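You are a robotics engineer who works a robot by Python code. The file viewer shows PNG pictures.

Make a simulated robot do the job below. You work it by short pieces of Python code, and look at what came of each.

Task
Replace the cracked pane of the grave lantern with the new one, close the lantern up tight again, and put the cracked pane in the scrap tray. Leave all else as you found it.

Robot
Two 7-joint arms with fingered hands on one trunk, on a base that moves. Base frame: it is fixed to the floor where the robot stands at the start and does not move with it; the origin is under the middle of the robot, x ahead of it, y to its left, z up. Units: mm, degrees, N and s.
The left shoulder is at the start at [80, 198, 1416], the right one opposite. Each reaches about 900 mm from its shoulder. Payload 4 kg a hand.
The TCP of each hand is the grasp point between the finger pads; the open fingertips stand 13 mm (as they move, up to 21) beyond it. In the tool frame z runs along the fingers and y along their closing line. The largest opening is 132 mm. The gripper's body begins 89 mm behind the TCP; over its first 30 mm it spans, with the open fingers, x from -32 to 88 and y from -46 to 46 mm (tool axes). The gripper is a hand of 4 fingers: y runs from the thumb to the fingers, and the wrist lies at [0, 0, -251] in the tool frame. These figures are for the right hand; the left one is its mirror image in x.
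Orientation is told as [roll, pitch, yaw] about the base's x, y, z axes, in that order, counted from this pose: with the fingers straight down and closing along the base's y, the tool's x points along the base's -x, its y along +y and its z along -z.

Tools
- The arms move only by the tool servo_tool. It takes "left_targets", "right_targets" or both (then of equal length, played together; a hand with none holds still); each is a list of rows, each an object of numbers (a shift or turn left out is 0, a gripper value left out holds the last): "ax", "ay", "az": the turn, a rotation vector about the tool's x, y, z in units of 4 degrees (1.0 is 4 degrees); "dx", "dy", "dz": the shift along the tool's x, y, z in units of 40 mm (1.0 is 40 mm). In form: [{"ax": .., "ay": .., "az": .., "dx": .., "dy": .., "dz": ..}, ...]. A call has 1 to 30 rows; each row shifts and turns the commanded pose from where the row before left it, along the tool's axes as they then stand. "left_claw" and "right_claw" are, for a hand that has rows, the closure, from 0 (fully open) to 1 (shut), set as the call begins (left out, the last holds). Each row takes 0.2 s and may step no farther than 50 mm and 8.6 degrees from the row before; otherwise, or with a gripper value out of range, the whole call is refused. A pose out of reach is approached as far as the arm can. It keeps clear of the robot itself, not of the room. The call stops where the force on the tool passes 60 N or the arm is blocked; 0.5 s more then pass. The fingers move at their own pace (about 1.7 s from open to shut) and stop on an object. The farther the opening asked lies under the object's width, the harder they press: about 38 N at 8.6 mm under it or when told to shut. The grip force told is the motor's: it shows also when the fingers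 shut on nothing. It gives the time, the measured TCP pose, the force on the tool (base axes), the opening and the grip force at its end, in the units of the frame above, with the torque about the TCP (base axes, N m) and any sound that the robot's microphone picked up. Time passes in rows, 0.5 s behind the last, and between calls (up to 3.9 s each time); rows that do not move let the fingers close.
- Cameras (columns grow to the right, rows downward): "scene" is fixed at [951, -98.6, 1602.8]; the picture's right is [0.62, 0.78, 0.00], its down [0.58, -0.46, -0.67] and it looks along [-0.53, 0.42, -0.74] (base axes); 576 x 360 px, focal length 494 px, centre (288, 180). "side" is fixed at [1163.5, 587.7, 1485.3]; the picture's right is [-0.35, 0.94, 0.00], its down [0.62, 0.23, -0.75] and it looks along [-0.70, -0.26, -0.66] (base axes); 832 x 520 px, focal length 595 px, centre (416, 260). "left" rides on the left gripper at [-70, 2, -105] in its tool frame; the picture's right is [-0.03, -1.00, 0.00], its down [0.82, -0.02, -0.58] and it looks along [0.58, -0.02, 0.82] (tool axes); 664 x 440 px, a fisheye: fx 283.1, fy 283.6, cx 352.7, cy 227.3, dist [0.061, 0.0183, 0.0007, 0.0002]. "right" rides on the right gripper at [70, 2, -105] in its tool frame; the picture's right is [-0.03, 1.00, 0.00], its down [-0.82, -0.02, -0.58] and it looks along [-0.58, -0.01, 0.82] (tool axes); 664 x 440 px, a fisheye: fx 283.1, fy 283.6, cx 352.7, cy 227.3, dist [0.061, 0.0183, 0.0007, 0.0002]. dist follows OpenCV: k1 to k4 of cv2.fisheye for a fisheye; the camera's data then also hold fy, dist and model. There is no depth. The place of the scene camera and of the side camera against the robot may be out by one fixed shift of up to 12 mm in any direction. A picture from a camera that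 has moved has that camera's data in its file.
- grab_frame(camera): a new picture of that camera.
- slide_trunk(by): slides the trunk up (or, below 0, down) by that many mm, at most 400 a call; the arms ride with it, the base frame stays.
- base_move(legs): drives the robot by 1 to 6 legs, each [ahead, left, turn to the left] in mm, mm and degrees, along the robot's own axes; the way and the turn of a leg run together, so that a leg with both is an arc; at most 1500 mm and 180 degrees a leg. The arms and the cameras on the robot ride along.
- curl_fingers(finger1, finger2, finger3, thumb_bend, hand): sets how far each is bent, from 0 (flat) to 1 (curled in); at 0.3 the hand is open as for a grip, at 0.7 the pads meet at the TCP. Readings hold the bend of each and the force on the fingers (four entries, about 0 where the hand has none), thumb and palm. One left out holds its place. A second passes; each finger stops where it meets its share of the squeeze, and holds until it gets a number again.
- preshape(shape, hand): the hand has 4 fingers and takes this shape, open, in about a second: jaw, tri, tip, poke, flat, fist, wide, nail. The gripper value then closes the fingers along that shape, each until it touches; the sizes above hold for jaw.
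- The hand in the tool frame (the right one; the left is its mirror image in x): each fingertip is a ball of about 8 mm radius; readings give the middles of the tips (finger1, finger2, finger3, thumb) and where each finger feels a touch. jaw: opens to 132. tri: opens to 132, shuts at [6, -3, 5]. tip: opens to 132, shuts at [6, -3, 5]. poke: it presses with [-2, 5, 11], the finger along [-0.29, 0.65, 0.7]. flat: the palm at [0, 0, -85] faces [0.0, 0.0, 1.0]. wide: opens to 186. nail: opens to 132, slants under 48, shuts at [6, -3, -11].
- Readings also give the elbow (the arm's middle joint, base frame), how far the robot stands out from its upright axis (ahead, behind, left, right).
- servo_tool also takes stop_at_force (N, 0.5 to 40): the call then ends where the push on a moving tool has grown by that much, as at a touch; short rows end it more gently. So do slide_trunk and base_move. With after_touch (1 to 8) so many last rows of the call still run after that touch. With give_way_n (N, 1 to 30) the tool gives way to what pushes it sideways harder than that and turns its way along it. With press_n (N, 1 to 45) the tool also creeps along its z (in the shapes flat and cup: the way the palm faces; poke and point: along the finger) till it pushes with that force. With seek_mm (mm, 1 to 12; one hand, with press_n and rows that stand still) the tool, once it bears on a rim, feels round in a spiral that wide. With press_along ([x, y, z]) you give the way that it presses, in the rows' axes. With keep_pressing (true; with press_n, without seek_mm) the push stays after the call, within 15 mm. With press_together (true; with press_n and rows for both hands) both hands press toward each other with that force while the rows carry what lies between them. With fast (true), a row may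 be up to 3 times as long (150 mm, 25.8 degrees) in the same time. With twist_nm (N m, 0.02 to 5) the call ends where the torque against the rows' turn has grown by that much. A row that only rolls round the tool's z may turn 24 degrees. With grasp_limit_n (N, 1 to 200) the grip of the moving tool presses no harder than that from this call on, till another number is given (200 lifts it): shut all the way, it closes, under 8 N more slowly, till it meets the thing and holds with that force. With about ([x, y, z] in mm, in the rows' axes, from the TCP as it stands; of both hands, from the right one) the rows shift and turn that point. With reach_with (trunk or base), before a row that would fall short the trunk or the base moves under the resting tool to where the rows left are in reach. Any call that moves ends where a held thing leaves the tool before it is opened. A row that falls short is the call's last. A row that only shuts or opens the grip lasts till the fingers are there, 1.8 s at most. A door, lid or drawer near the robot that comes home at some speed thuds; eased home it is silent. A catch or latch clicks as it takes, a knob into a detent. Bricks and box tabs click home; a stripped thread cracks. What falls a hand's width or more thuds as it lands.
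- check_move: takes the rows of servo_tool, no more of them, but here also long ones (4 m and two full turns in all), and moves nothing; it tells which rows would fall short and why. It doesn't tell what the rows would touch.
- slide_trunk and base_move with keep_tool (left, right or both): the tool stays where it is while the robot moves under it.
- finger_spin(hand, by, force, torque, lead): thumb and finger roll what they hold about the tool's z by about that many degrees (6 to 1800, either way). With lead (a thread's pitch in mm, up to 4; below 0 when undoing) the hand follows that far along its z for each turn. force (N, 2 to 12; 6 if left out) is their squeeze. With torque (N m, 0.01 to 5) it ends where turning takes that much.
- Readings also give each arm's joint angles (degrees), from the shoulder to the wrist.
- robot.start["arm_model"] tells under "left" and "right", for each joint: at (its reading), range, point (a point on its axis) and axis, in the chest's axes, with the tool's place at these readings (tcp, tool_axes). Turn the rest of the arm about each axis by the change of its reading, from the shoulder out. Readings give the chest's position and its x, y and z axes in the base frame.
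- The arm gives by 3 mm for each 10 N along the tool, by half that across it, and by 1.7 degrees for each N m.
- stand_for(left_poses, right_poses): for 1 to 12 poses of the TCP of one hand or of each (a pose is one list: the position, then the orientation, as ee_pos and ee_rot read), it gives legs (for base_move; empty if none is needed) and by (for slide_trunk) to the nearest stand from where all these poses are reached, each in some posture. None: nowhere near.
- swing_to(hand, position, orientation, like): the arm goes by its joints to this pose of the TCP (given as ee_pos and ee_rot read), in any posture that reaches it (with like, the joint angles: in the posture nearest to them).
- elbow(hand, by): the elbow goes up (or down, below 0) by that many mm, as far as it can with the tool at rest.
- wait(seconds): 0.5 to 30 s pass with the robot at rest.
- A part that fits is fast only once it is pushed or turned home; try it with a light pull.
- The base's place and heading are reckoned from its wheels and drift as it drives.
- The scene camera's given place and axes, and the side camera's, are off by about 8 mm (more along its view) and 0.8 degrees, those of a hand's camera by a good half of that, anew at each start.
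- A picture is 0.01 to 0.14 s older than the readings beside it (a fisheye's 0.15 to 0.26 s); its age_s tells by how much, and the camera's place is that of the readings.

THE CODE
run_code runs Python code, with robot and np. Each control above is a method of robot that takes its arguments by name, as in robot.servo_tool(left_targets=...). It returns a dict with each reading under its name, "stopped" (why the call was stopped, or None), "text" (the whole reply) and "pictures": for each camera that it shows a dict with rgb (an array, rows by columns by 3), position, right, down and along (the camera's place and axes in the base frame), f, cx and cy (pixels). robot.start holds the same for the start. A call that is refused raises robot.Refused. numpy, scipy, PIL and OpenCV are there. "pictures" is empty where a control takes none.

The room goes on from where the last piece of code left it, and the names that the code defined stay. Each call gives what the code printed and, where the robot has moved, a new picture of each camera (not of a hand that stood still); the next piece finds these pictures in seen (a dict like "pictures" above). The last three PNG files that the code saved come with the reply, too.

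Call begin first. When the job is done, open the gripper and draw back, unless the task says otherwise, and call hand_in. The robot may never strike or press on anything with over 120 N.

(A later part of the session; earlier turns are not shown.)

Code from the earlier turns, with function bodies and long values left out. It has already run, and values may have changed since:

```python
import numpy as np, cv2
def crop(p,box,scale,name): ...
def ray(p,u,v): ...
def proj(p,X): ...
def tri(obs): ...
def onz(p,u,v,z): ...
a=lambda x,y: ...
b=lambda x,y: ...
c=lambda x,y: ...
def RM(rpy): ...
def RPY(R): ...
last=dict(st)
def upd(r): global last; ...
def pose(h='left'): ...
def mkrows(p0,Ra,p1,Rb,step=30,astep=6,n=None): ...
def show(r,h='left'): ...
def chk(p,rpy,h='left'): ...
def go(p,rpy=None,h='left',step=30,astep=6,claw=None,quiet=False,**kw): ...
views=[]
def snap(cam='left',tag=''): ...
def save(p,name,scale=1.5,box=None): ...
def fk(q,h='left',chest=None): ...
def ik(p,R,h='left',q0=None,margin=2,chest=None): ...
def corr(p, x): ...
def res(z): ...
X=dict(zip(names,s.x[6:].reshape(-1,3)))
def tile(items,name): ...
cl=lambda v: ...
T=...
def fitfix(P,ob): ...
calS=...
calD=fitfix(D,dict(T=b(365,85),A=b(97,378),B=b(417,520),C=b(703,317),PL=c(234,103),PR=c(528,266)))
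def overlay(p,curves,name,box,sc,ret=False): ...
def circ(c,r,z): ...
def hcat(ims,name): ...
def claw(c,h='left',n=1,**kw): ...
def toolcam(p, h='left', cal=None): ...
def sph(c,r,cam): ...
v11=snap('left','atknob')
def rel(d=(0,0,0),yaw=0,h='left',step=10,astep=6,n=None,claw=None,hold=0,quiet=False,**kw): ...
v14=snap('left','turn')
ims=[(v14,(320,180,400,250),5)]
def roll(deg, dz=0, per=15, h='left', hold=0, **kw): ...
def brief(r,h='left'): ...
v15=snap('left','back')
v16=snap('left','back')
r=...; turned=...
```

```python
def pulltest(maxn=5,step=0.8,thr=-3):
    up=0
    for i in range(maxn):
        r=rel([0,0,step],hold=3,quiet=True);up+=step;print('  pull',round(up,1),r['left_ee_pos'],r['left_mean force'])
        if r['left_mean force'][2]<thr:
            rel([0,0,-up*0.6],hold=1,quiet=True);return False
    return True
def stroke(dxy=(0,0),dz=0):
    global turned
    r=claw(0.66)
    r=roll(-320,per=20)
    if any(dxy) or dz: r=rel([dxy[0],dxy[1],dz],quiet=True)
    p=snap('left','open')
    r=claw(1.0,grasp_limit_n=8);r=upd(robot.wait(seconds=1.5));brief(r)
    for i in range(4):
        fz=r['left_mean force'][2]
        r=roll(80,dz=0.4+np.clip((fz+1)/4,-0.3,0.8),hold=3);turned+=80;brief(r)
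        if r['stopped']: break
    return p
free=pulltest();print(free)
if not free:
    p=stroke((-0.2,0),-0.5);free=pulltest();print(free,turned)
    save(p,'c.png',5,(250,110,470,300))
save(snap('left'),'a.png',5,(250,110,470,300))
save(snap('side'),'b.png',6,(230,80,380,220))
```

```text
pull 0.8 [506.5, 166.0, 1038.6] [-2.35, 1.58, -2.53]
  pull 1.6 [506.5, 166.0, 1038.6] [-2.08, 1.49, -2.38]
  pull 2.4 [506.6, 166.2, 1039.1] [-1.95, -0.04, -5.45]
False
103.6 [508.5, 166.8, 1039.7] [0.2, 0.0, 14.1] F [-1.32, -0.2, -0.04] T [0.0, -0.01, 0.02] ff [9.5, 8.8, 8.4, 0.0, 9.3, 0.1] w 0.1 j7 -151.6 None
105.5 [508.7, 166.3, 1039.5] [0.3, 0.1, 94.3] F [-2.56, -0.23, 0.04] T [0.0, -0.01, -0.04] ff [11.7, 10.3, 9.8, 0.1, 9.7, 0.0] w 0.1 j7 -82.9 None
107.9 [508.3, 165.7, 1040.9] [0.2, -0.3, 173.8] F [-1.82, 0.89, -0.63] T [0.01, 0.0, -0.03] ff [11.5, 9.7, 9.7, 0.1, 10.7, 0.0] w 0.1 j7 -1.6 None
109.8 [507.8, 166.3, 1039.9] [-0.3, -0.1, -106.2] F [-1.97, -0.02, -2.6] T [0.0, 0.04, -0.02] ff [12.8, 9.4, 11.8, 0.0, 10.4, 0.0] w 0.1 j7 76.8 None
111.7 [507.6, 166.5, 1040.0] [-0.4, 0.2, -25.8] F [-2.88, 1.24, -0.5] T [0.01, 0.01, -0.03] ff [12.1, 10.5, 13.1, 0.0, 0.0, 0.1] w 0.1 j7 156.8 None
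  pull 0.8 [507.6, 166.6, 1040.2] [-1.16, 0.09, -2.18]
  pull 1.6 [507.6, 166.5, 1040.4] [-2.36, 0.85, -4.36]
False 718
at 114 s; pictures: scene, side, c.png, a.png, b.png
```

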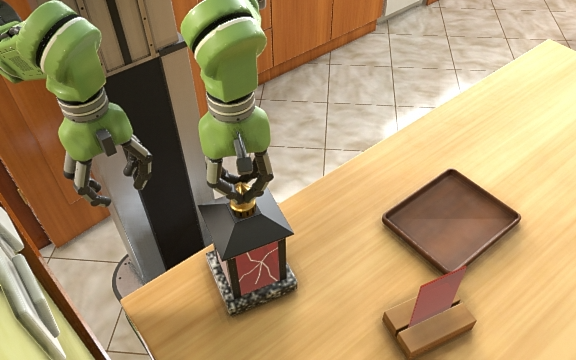

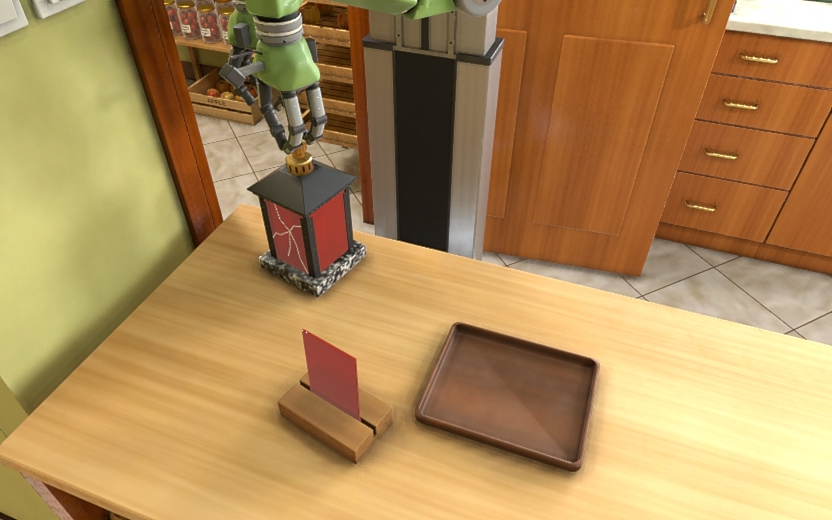

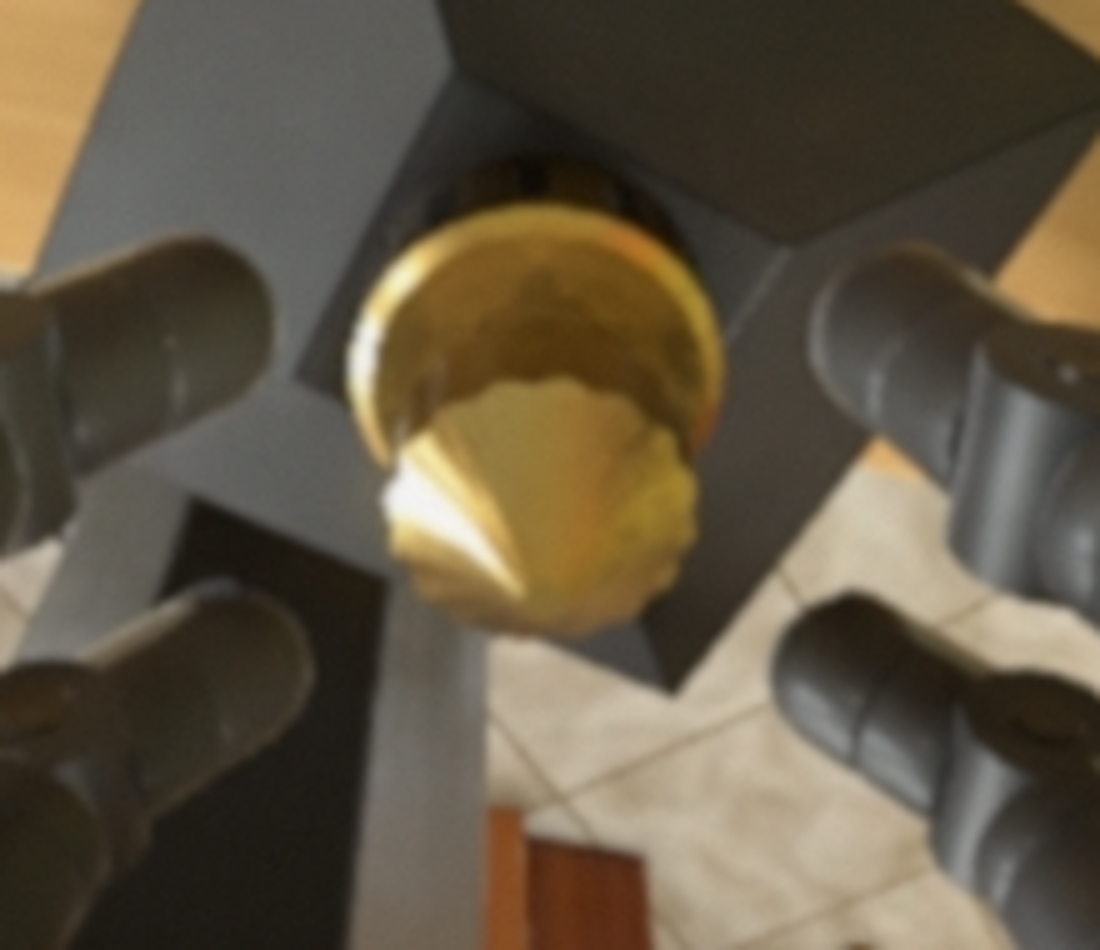

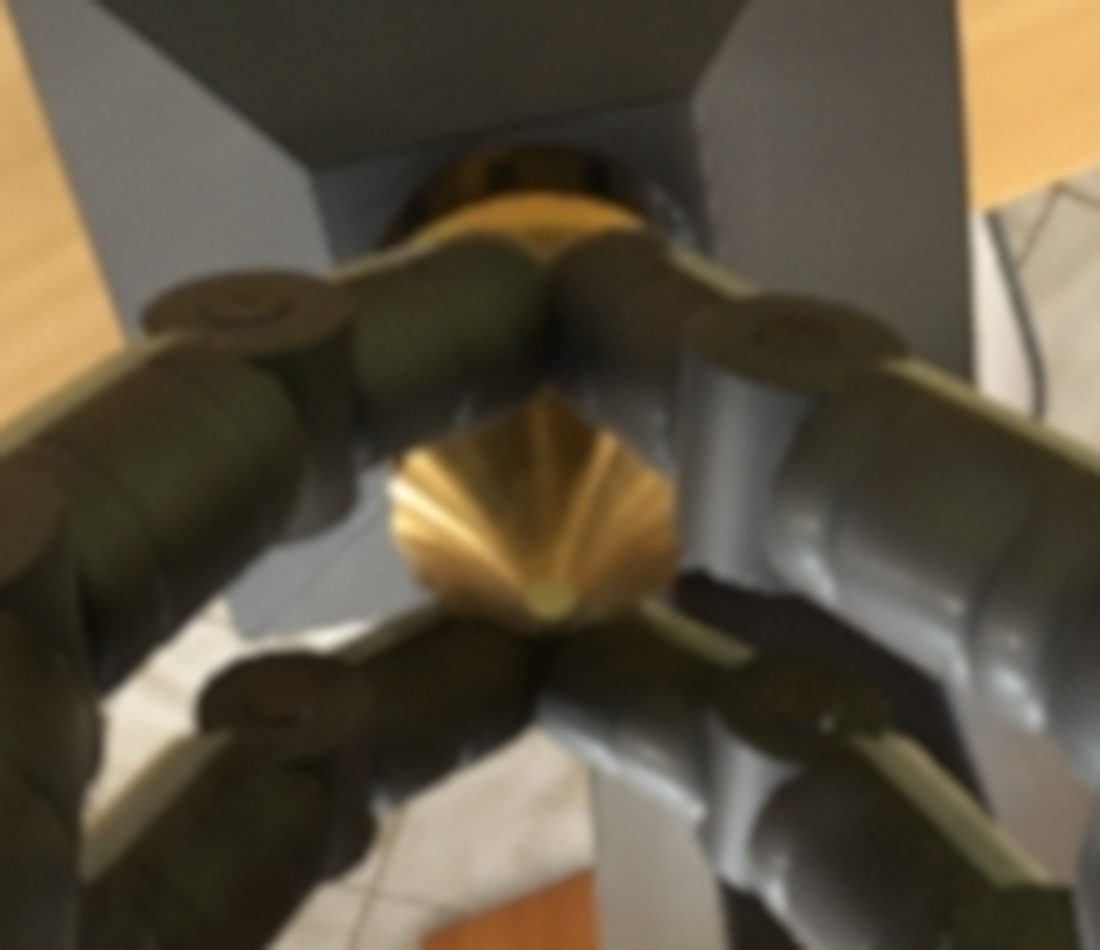

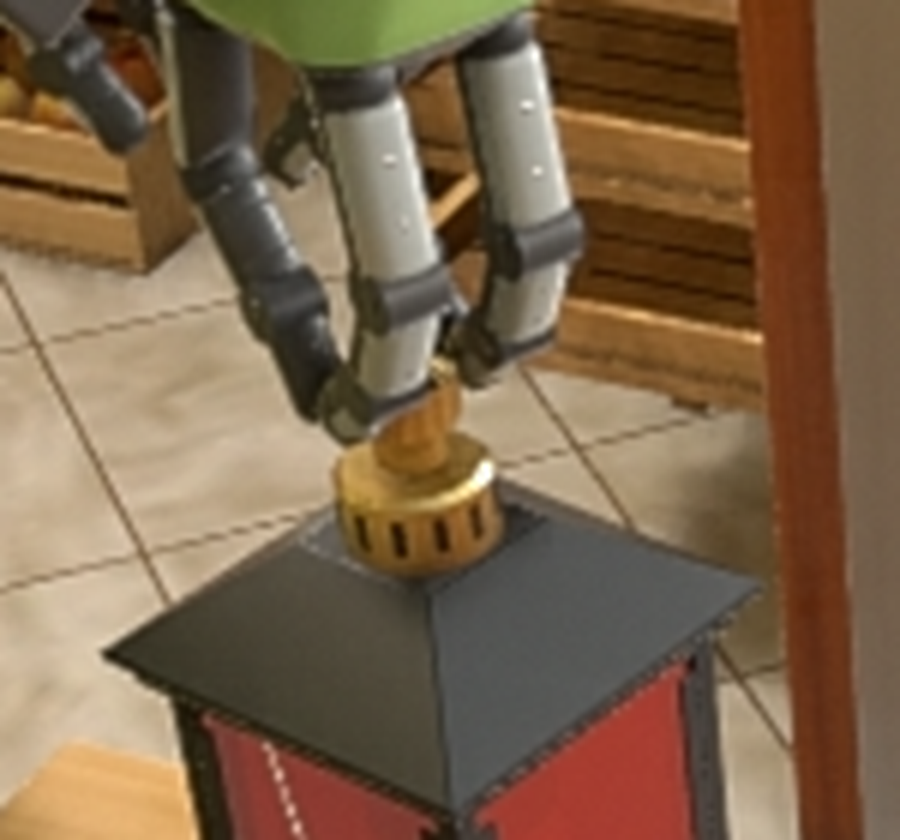

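```python
r=claw(0.55);r=roll(-78,per=20);r=rel([-0.3,0,-2.0],hold=2)
pD=snap('side');pL=snap('left','open2')
d0=views[[i for i,v in enumerate(views) if v['tag']=='atknob'][0]+1]
tile([(d0,(275,125,325,185),12),(pD,(275,125,325,185),12)],'a.png')
tile([(v11,(305,130,415,250),5.5),(pL,(305,130,415,250),5.5)],'b.png')
```

```text
t 116.9 stop: None pos [508.5, 165.4, 1039.8] rot [-0.2, 0.0, -104.1] F [-0.1, -0.2, 0.3] T [-0.01, -0.02, 0.02] w 59.7 g 0.0 ff [0.1, 0.0, 0.0, 0.0, 0.1, 0.1]
at 117 s; pictures: scene, left, side, a.png, b.png
```

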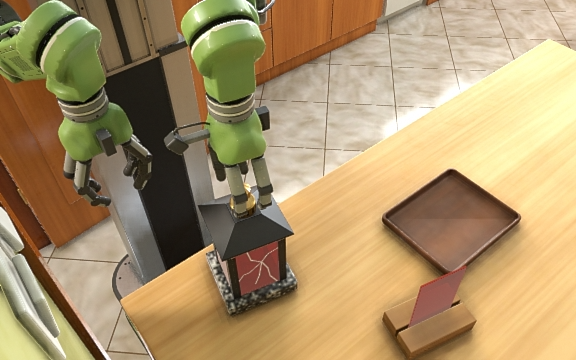

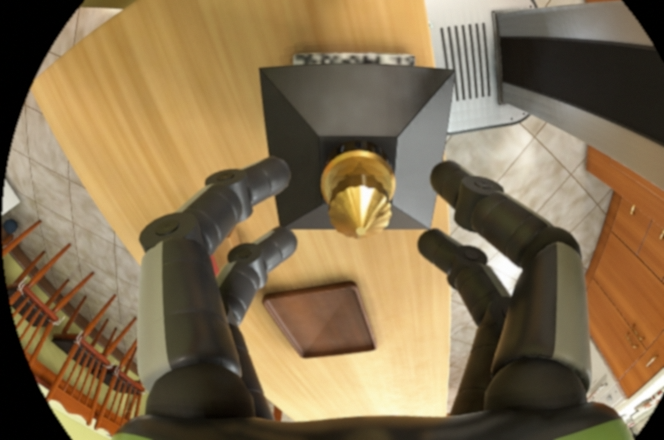

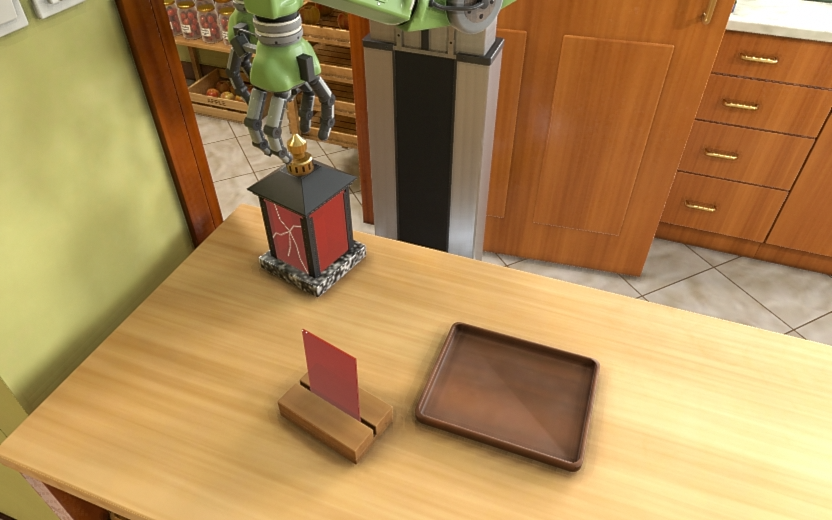

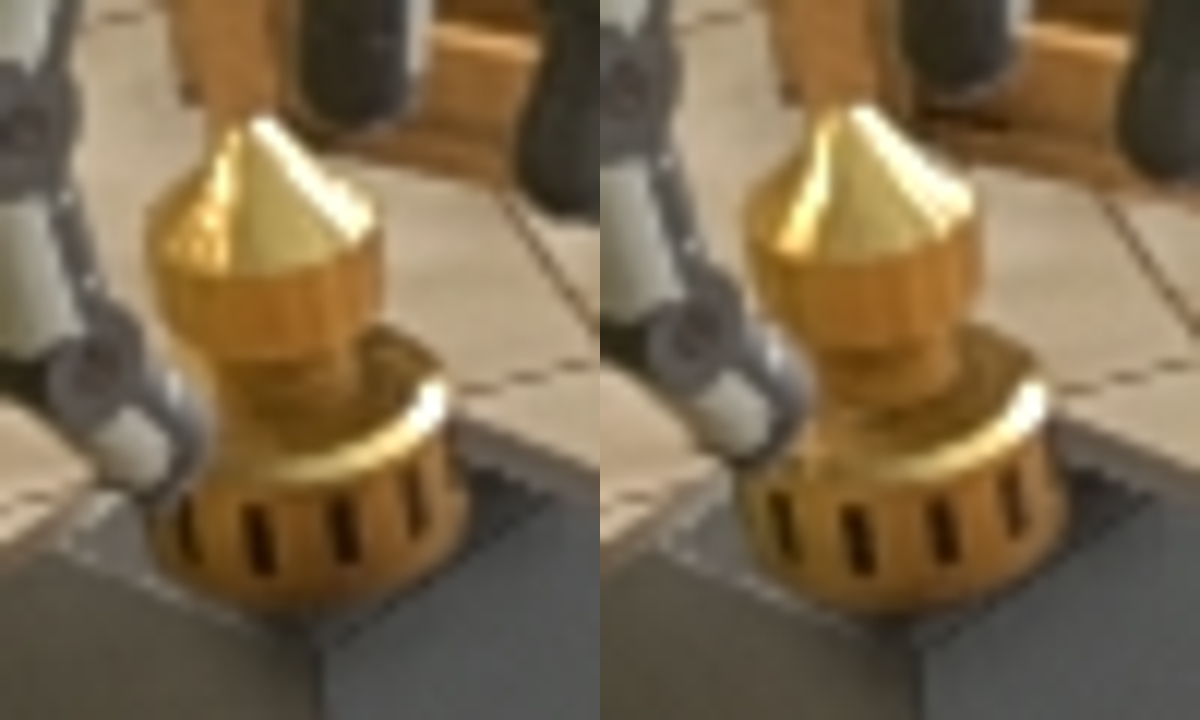

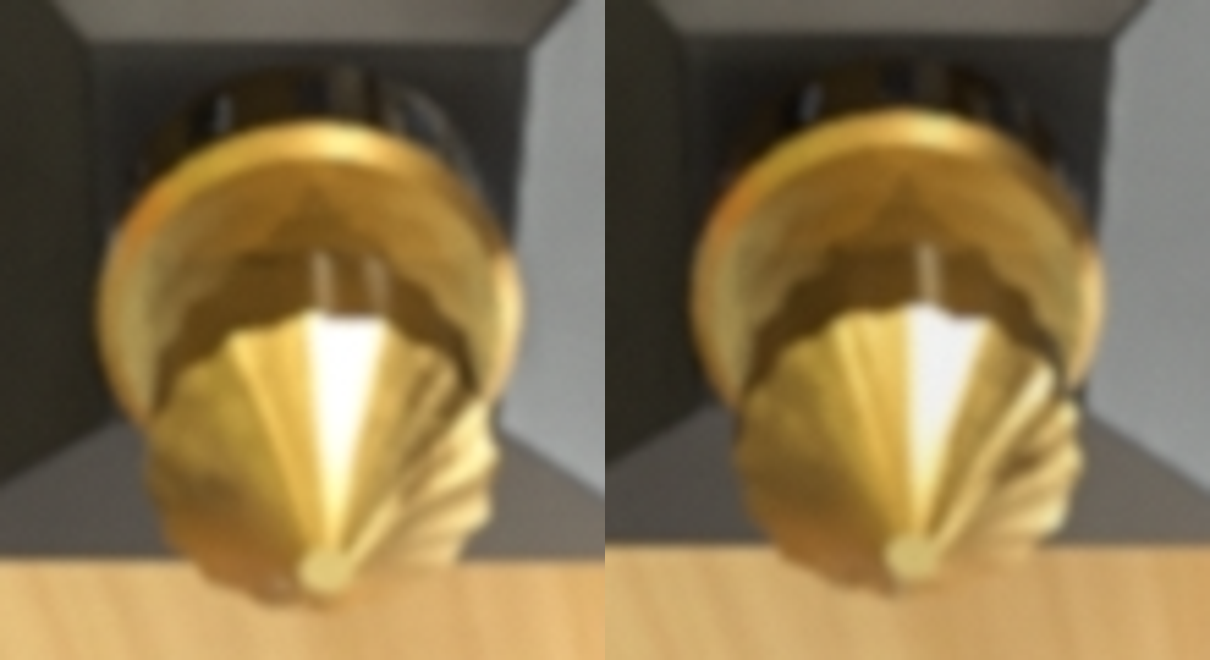

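```python
def pulltest(maxn=5,step=0.8,thr=-2.8):
    up=0
    for i in range(maxn):
        r=rel([0,0,step],hold=3,quiet=True);up+=step;print('  pull',round(up,1),r['left_ee_pos'],r['left_mean force'])
        if r['left_mean force'][2]<thr:
            rel([0,0,-up],hold=1,quiet=True);return False
    return True
def stroke(back=320,dxy=(0,0),dz=0):
    global turned
    r=claw(0.66)
    r=roll(-back,per=20)
    if any(dxy) or dz: r=rel([dxy[0],dxy[1],dz],quiet=True)
    p=snap('left','open')
    r=claw(1.0,grasp_limit_n=8);r=upd(robot.wait(seconds=1.5));brief(r)
    for i in range(2):
        r=roll(160,dz=0.45,hold=3);turned+=160;brief(r)
        if r['stopped']: break
    return p
p=stroke(242,(0,0),-2.5);free=pulltest();print(free,turned)
if not free:
    p=stroke();free=pulltest();print(free,turned)
save(p,'c.png',5,(250,110,470,300))
save(snap('left'),'a.png',5,(250,110,470,300))
save(snap('side'),'b.png',6,(230,80,380,220))
```

```text
125.6 [508.6, 165.4, 1036.6] [0.0, 0.3, 13.9] F [-0.34, -0.83, 0.04] T [0.0, -0.02, -0.02] ff [0.0, 4.7, 4.0, 0.0, 7.0, 0.0] w 0.0 j7 -151.9 None
128.9 [507.9, 165.9, 1037.9] [0.0, -0.1, 174.0] F [-2.05, 0.53, 0.03] T [-0.02, 0.0, -0.04] ff [0.0, 5.6, 5.7, 0.0, 0.0, 0.0] w 0.0 j7 -2.9 None
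132.2 [507.9, 166.5, 1038.1] [0.1, 0.0, -25.9] F [-1.86, 1.22, 1.06] T [0.03, 0.02, -0.04] ff [0.0, 6.6, 8.3, 0.0, 0.0, 0.0] w 0.0 j7 155.7 None
  pull 0.8 [507.8, 166.5, 1038.6] [-1.87, 1.3, 0.1]
  pull 1.6 [507.8, 166.4, 1038.4] [-1.98, 1.08, 0.24]
  pull 2.4 [508.5, 166.0, 1038.4] [-2.63, 1.19, -1.93]
  pull 3.2 [508.5, 166.1, 1038.8] [-1.83, 1.02, -4.25]
False 1038
144.7 [508.3, 166.7, 1037.7] [-0.1, -0.2, 14.0] F [-1.37, 1.5, -0.18] T [-0.02, -0.01, 0.01] ff [9.0, 7.3, 7.1, 0.0, 8.0, 0.0] w 0.1 j7 -150.3 None
147.5 [508.6, 166.4, 1037.6] [0.0, -0.3, 174.1] F [-3.26, -0.54, 0.72] T [-0.03, 0.03, -0.02] ff [15.7, 10.5, 10.3, 0.0, 0.1, 0.1] w 0.1 j7 -1.1 None
150.4 [508.5, 166.9, 1037.9] [-0.4, 0.0, -26.0] F [-1.3, -1.77, 1.31] T [-0.01, -0.04, -0.04] ff [14.3, 11.4, 12.4, 0.0, 0.1, 0.1] w 0.1 j7 155.9 None
  pull 0.8 [508.5, 166.9, 1037.9] [-1.39, -2.26, 1.23]
  pull 1.6 [508.6, 166.9, 1038.0] [-2.58, -1.18, 0.35]
  pull 2.4 [508.6, 166.9, 1038.1] [-3.32, -1.43, -1.95]
  pull 3.2 [508.7, 166.0, 1038.4] [-1.29, -1.88, -4.31]
False 1358
at 155 s; pictures: scene, left, side, c.png, a.png, b.png
```

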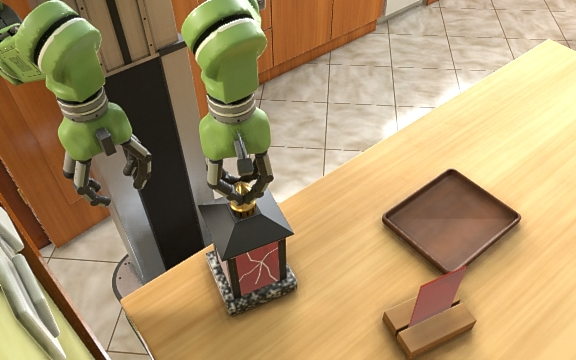

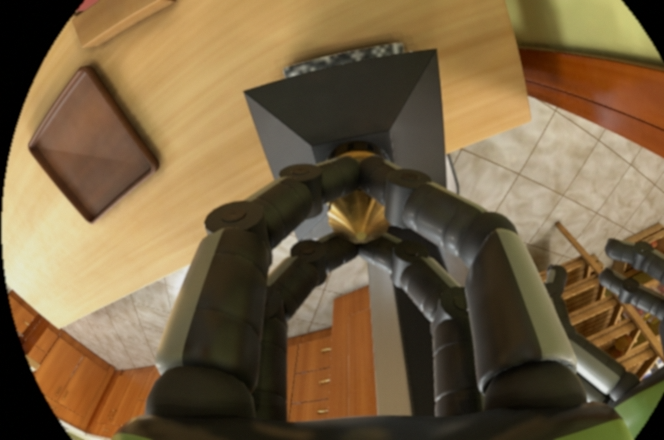

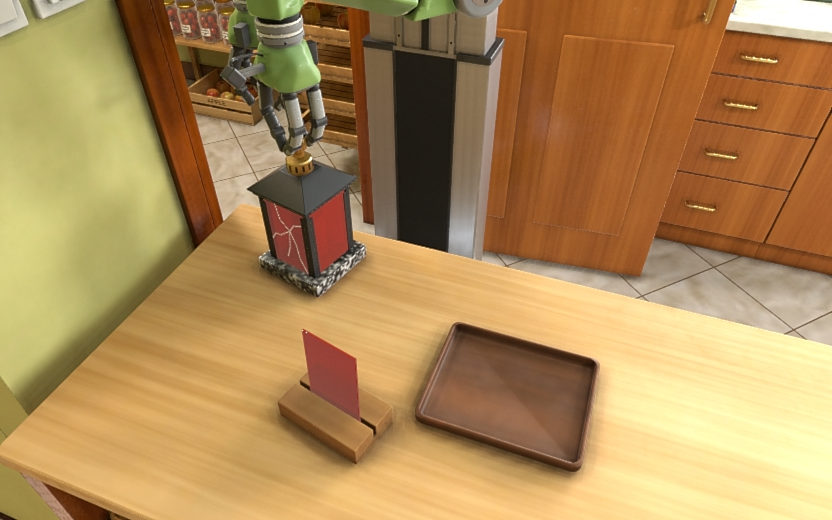

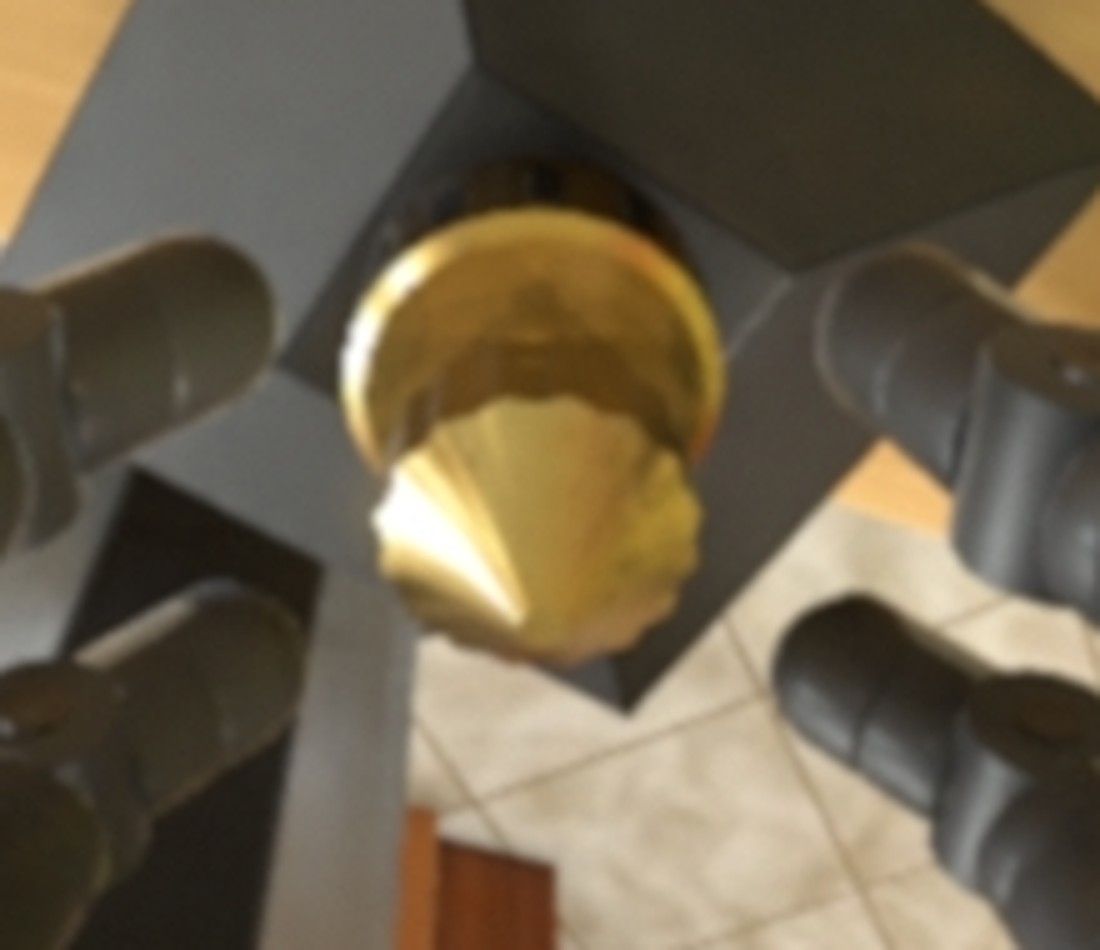

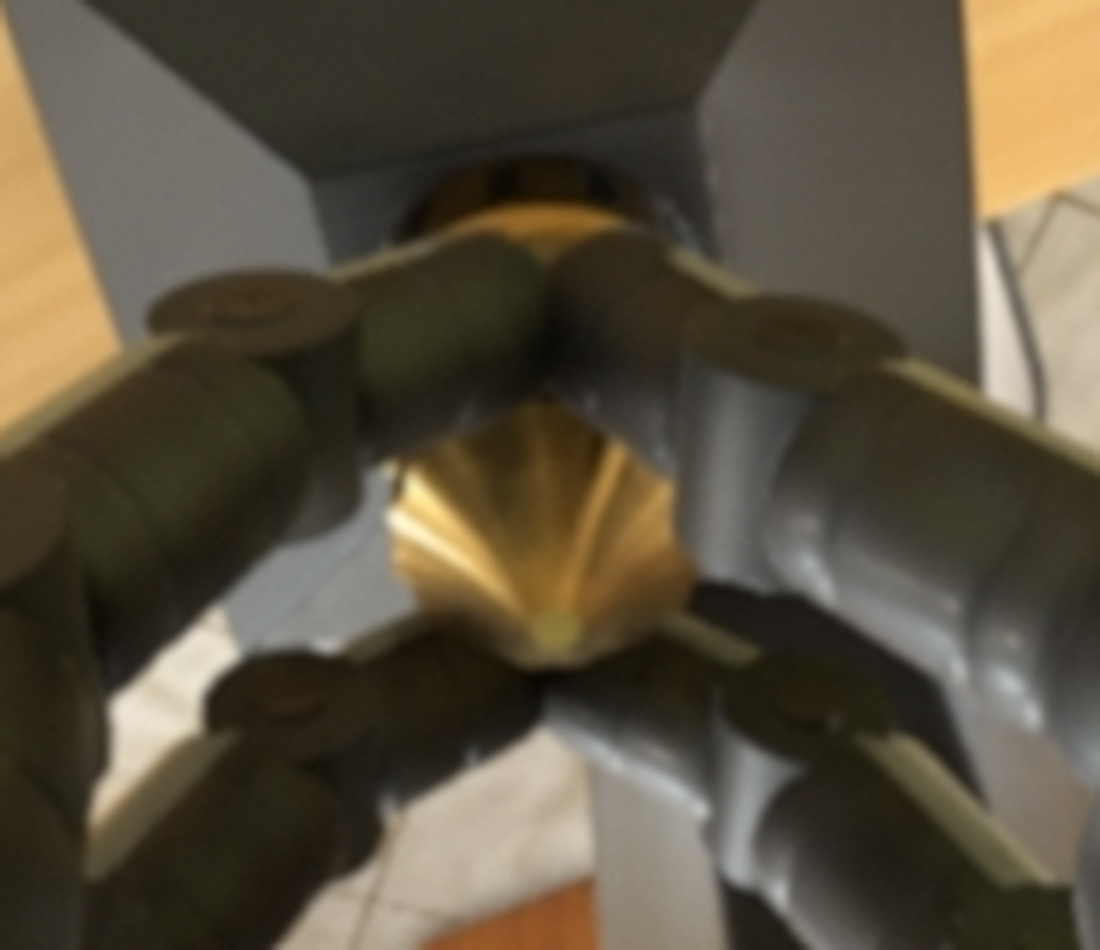

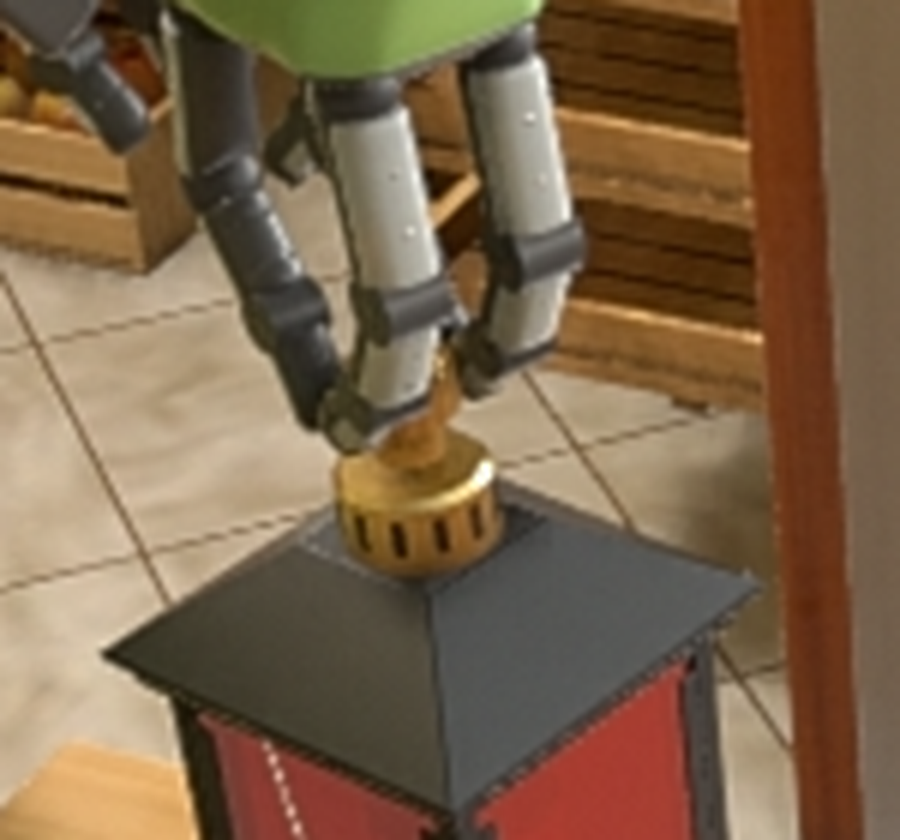

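```python
def stroke(back=320,dxy=(0,0),dz=0,rise=0.55):
    global turned
    r=claw(0.66)
    r=roll(-back,per=20,hold=1)
    if any(dxy) or dz: r=rel([dxy[0],dxy[1],dz],quiet=True)
    p=snap('left','open')
    r=claw(1.0,grasp_limit_n=8);r=upd(robot.wait(seconds=1.5));brief(r)
    for i in range(2):
        r=roll(160,dz=rise,hold=3);turned+=160;brief(r)
        if r['stopped']: break
    return p
p=stroke(320,(-0.3,0),1.2);free=pulltest(6);print(free,turned)
if not free:
    p=stroke();free=pulltest(6);print(free,turned)
save(p,'c.png',5,(250,110,470,300))
save(snap('left'),'a.png',5,(250,110,470,300))
save(snap('side'),'b.png',6,(230,80,380,220))
```

```text
163.9 [507.1, 166.2, 1037.7] [-0.1, 0.3, 13.9] F [-1.78, 0.56, 0.04] T [0.02, 0.01, -0.03] ff [7.7, 10.0, 9.5, 0.1, 8.1, 0.0] w 0.1 j7 -149.5 None
167.5 [506.0, 168.7, 1041.5] [0.1, 0.2, 173.8] F [0.76, -1.28, 0.21] T [-0.06, -0.01, 0.03] ff [9.5, 11.2, 10.5, 0.0, 8.9, 0.1] w 0.1 j7 -1.3 None
170.7 [506.9, 166.3, 1041.8] [-0.1, 0.1, -25.9] F [0.59, -0.3, 0.33] T [-0.05, 0.0, -0.03] ff [8.6, 9.1, 8.5, 0.0, 8.5, 0.0] w 0.1 j7 156.9 None
  pull 0.8 [506.9, 166.4, 1042.2] [0.29, -0.09, -0.33]
  pull 1.6 [507.2, 165.6, 1042.3] [0.05, -0.09, -0.47]
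  pull 2.4 [507.0, 166.7, 1042.9] [0.14, -0.24, -0.07]
  pull 3.2 [507.9, 166.5, 1043.2] [-0.43, -0.53, -0.78]
  pull 4.0 [507.9, 166.5, 1043.1] [-0.03, 0.35, -0.65]
  pull 4.8 [506.6, 165.0, 1045.1] [0.09, -0.21, -0.81]
True 1678
at 176 s; pictures: scene, left, side, c.png, a.png, b.png
```

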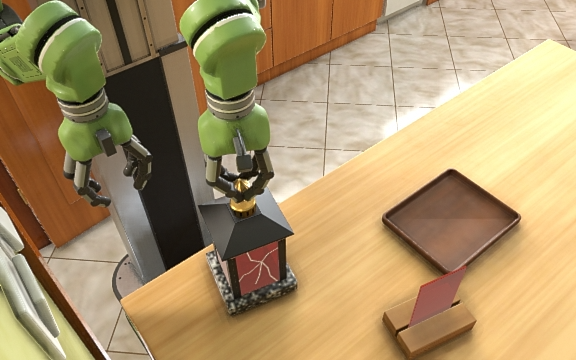

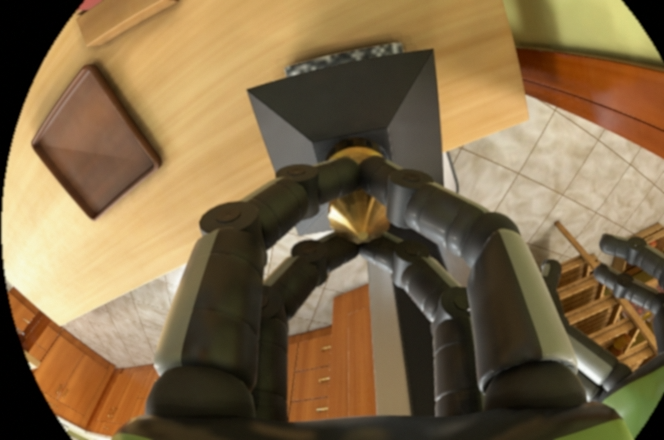

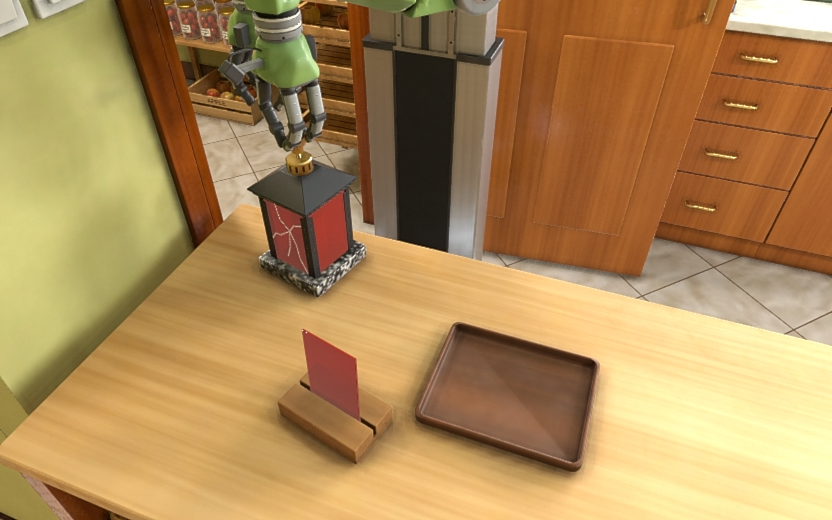

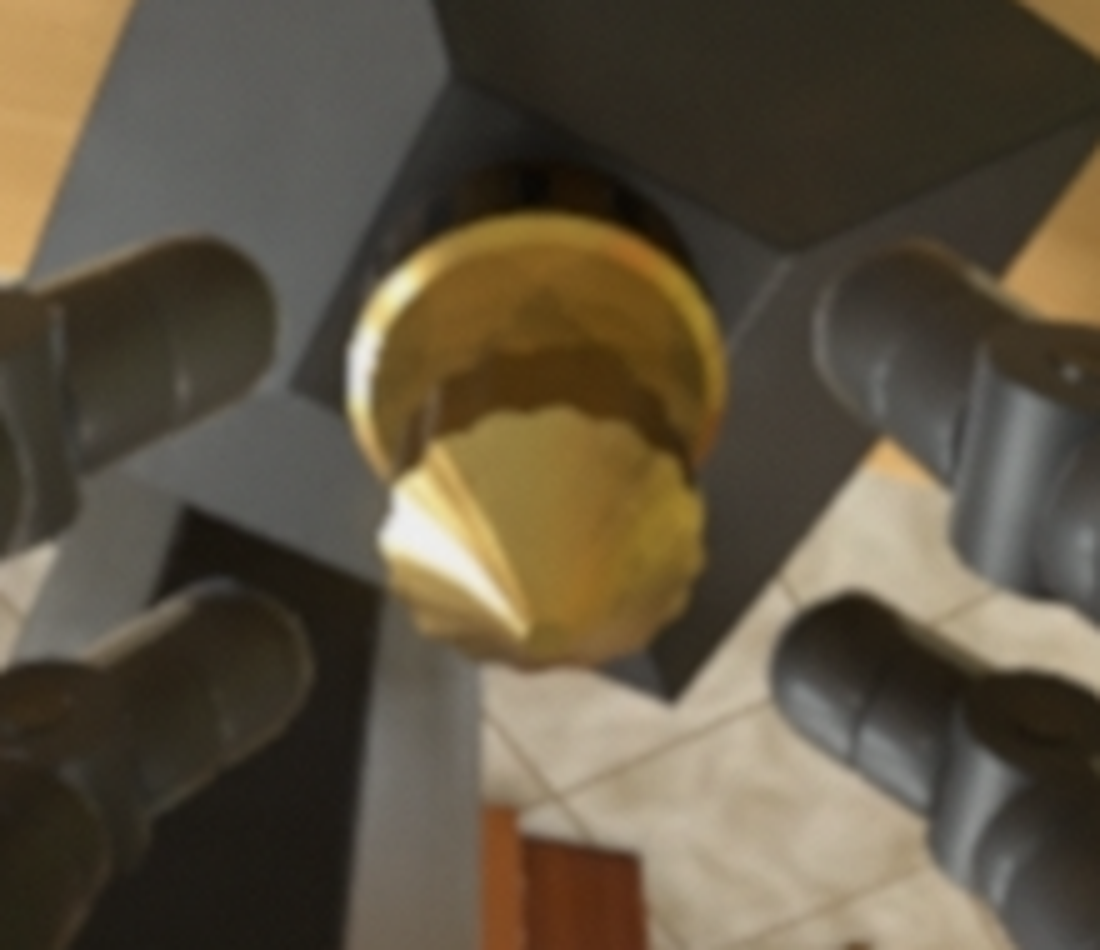

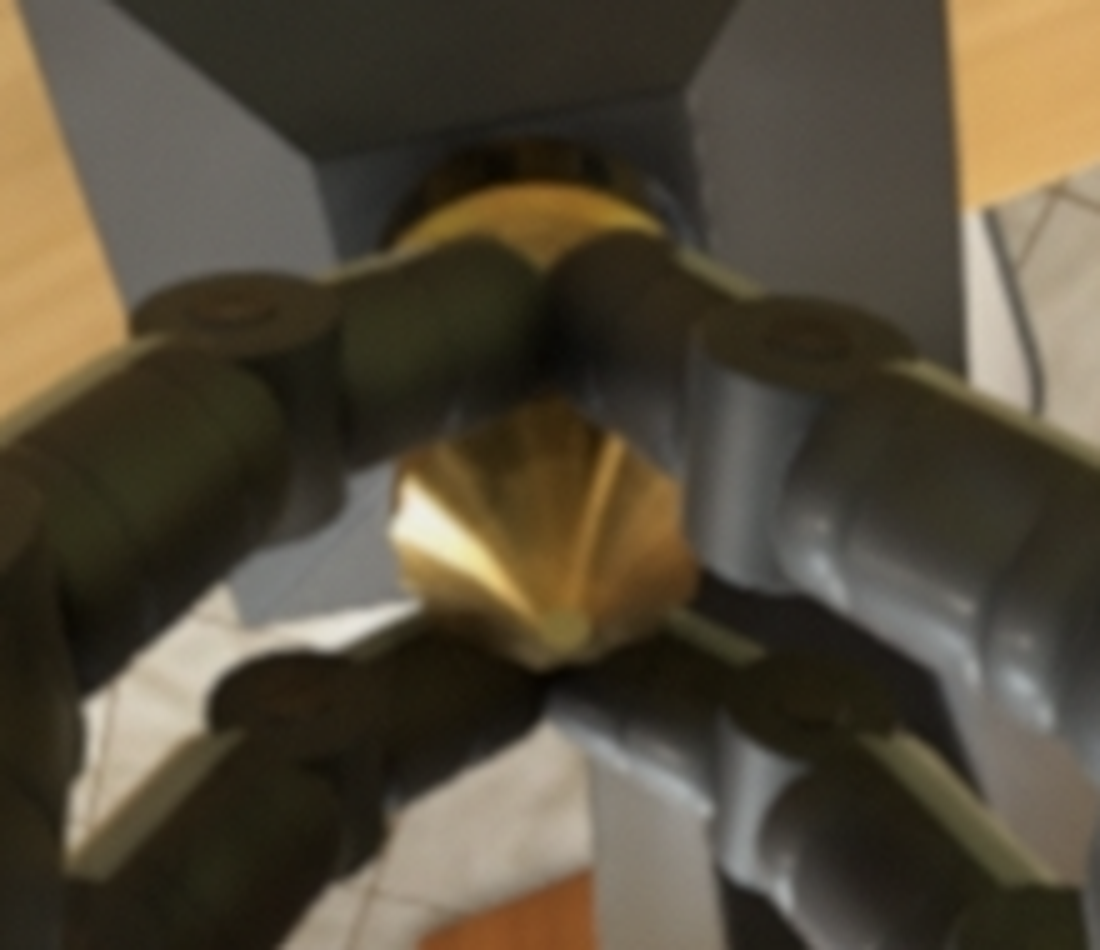

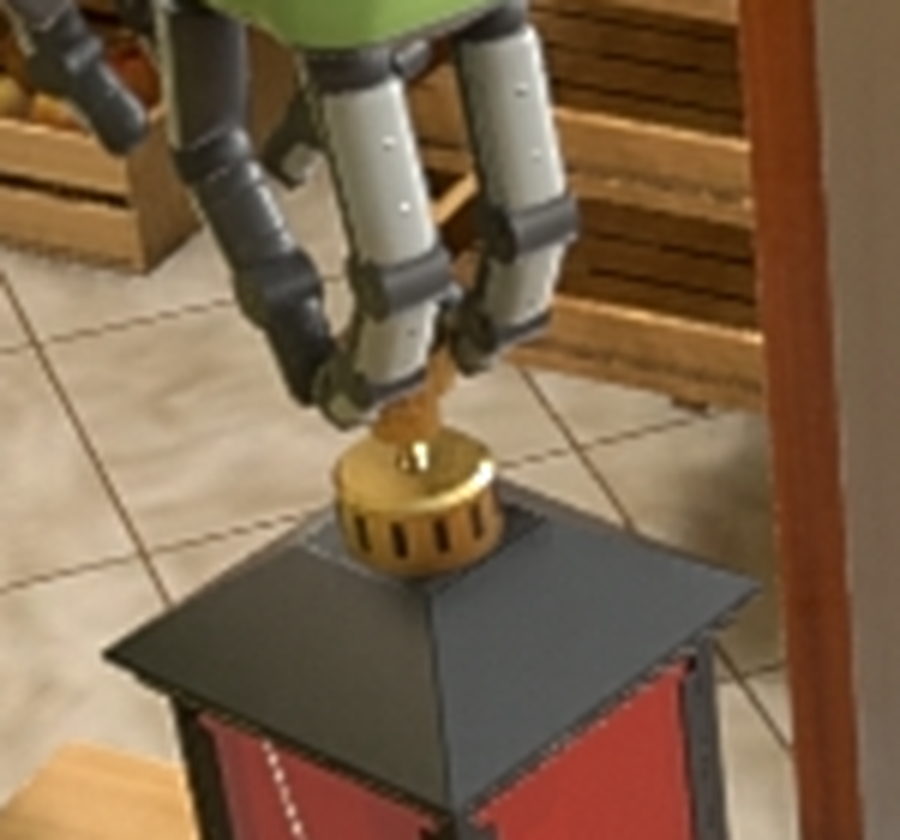

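```python
zfree=last['left_ee_pos'];print(zfree)
r=rel([0,0,30],step=5,stop_at_force=4)
pD=snap('side');pS=snap('scene')
tile([(pD,(265,100,335,190),9),(pS,(215,160,275,225),10)],'a.png')
r=go([620,280,1070],[0,0,-26],step=20)
vs=snap('left','stud');save(vs,'b.png')
print(chk([620,280,825],[0,0,-26]))
```

```text
[506.6, 165.0, 1045.1]
t 177.7 stop: None pos [507.3, 166.2, 1075.4] rot [-0.1, 0.0, -25.9] F [0.0, 0.4, 1.0] T [0.01, -0.01, 0.02] w 0.1 g 8.0 ff [0.0, 0.0, 0.0, 0.0, 0.0, 0.1]
t 180.7 stop: None pos [621.6, 279.7, 1070.2] rot [-0.1, 0.1, -25.9] F [-0.3, -1.0, -0.2] T [0.02, 0.01, 0.03] w 0.1 g 7.9 ff [0.1, 0.0, 0.0, 0.1, 0.0, 0.0]
every row is in reach
left fingertips at the last pose, as now bent (base frame): [[638.0, 278.0, 820.0], [605.0, 293.0, 819.0], [600.0, 283.0, 819.0], [634.0, 268.0, 819.0]]
at 181 s; pictures: scene, left, side, a.png, b.png
```

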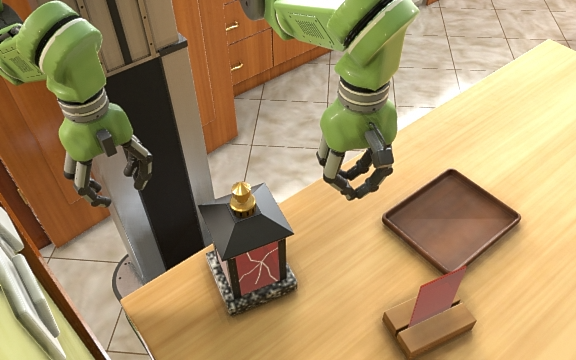

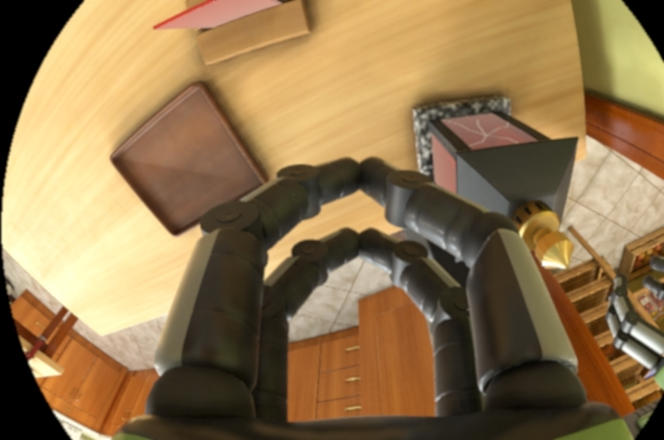

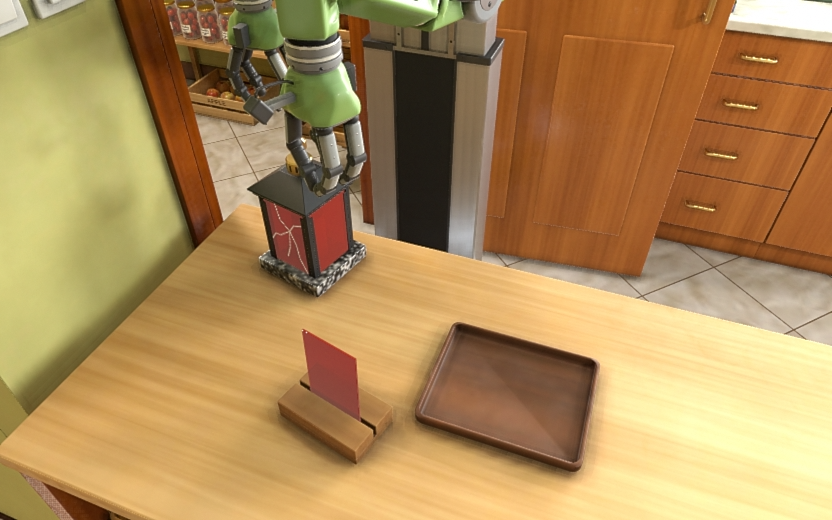

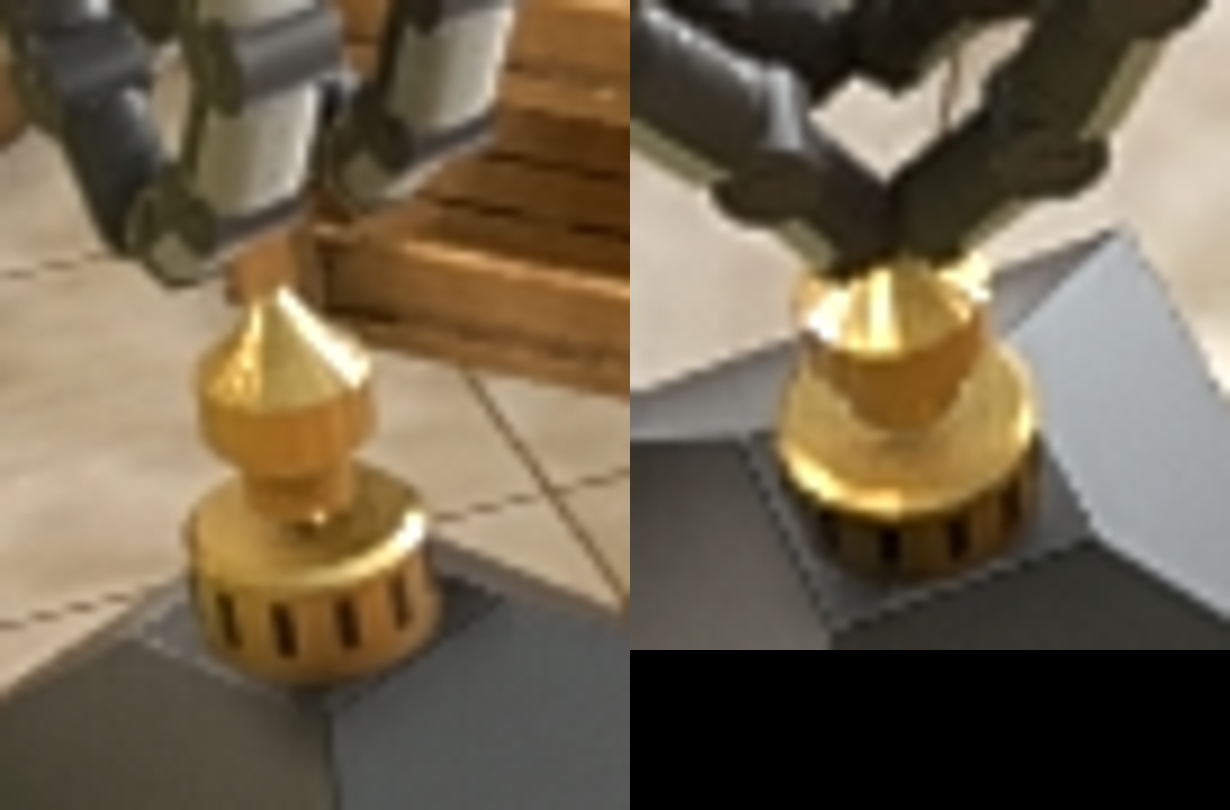

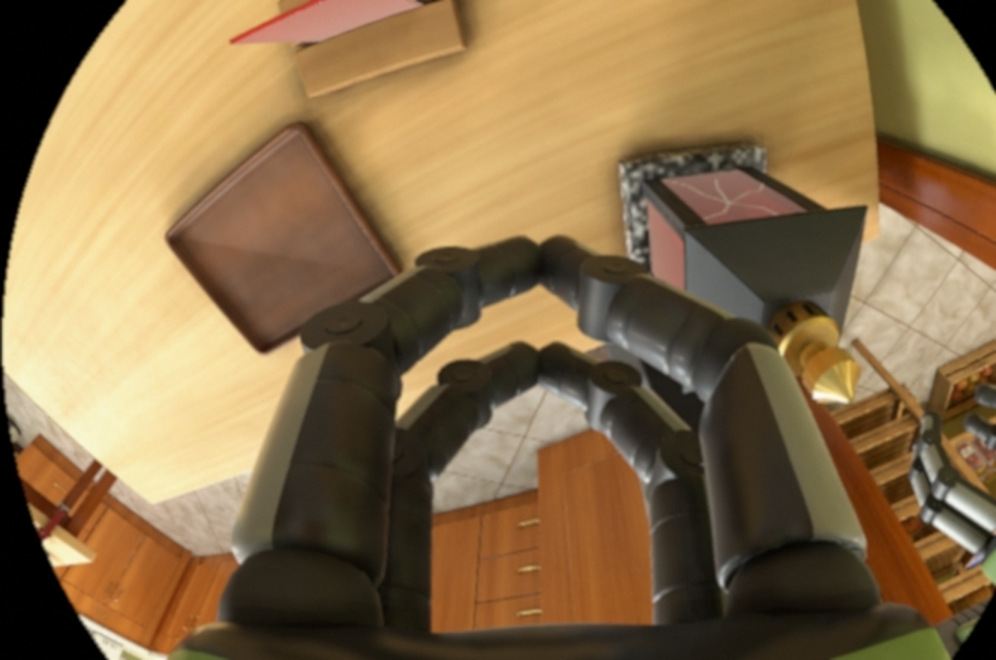

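```python
r=claw(0.58)
def tcp_for(pt,yaw,off=(-18,0,5)): return np.array(pt,float)-RM([0,0,yaw])@np.array(off,float)
r=go([560,220,1090],[0,0,-104],step=25)
r=go(tcp_for([508.2,166.2,1082],-104),[0,0,-104],step=20);r=upd(robot.wait(seconds=0.5))
v20=snap('left','re');q=toolcam(v20)
K=np.array([508.3,166.0,T[2]+4.7])
overlay(q,[circ(K,14,K[2]-13),circ(K,20,T[2]-37),K[None],np.array([X[k] for k in 'ABCDA'])],'a.png',(260,20,460,200),5)
pD=snap('side');pS=snap('scene')
hcat([overlay(corr(pD,calD),[circ(K,14,K[2]-13),circ(K,14,K[2]-25),circ(K,9.5,K[2]-36)],'',(275,120,325,185),12,1),overlay(corr(pS,calS),[circ(K,14,K[2]-13),circ(K,14,K[2]-25),circ(K,9.5,K[2]-36)],'',(220,170,270,225),12,1)],'b.png')
```

```text
t 185.0 stop: None pos [559.3, 221.4, 1088.4] rot [0.0, 0.0, -103.9] F [0.3, 0.1, -1.3] T [0.0, 0.03, 0.01] w 54.9 g 0.1 ff [0.0, 0.0, 0.0, 0.0, 0.1, 0.0]
t 186.5 stop: None pos [511.3, 182.8, 1088.0] rot [0.0, 0.1, -103.8] F [0.9, -0.4, 0.5] T [-0.01, 0.0, 0.0] w 54.9 g 0.0 ff [0.1, 0.0, 0.0, 0.0, 0.0, 0.0]
at 187 s; pictures: scene, left, side, a.png, b.png
```

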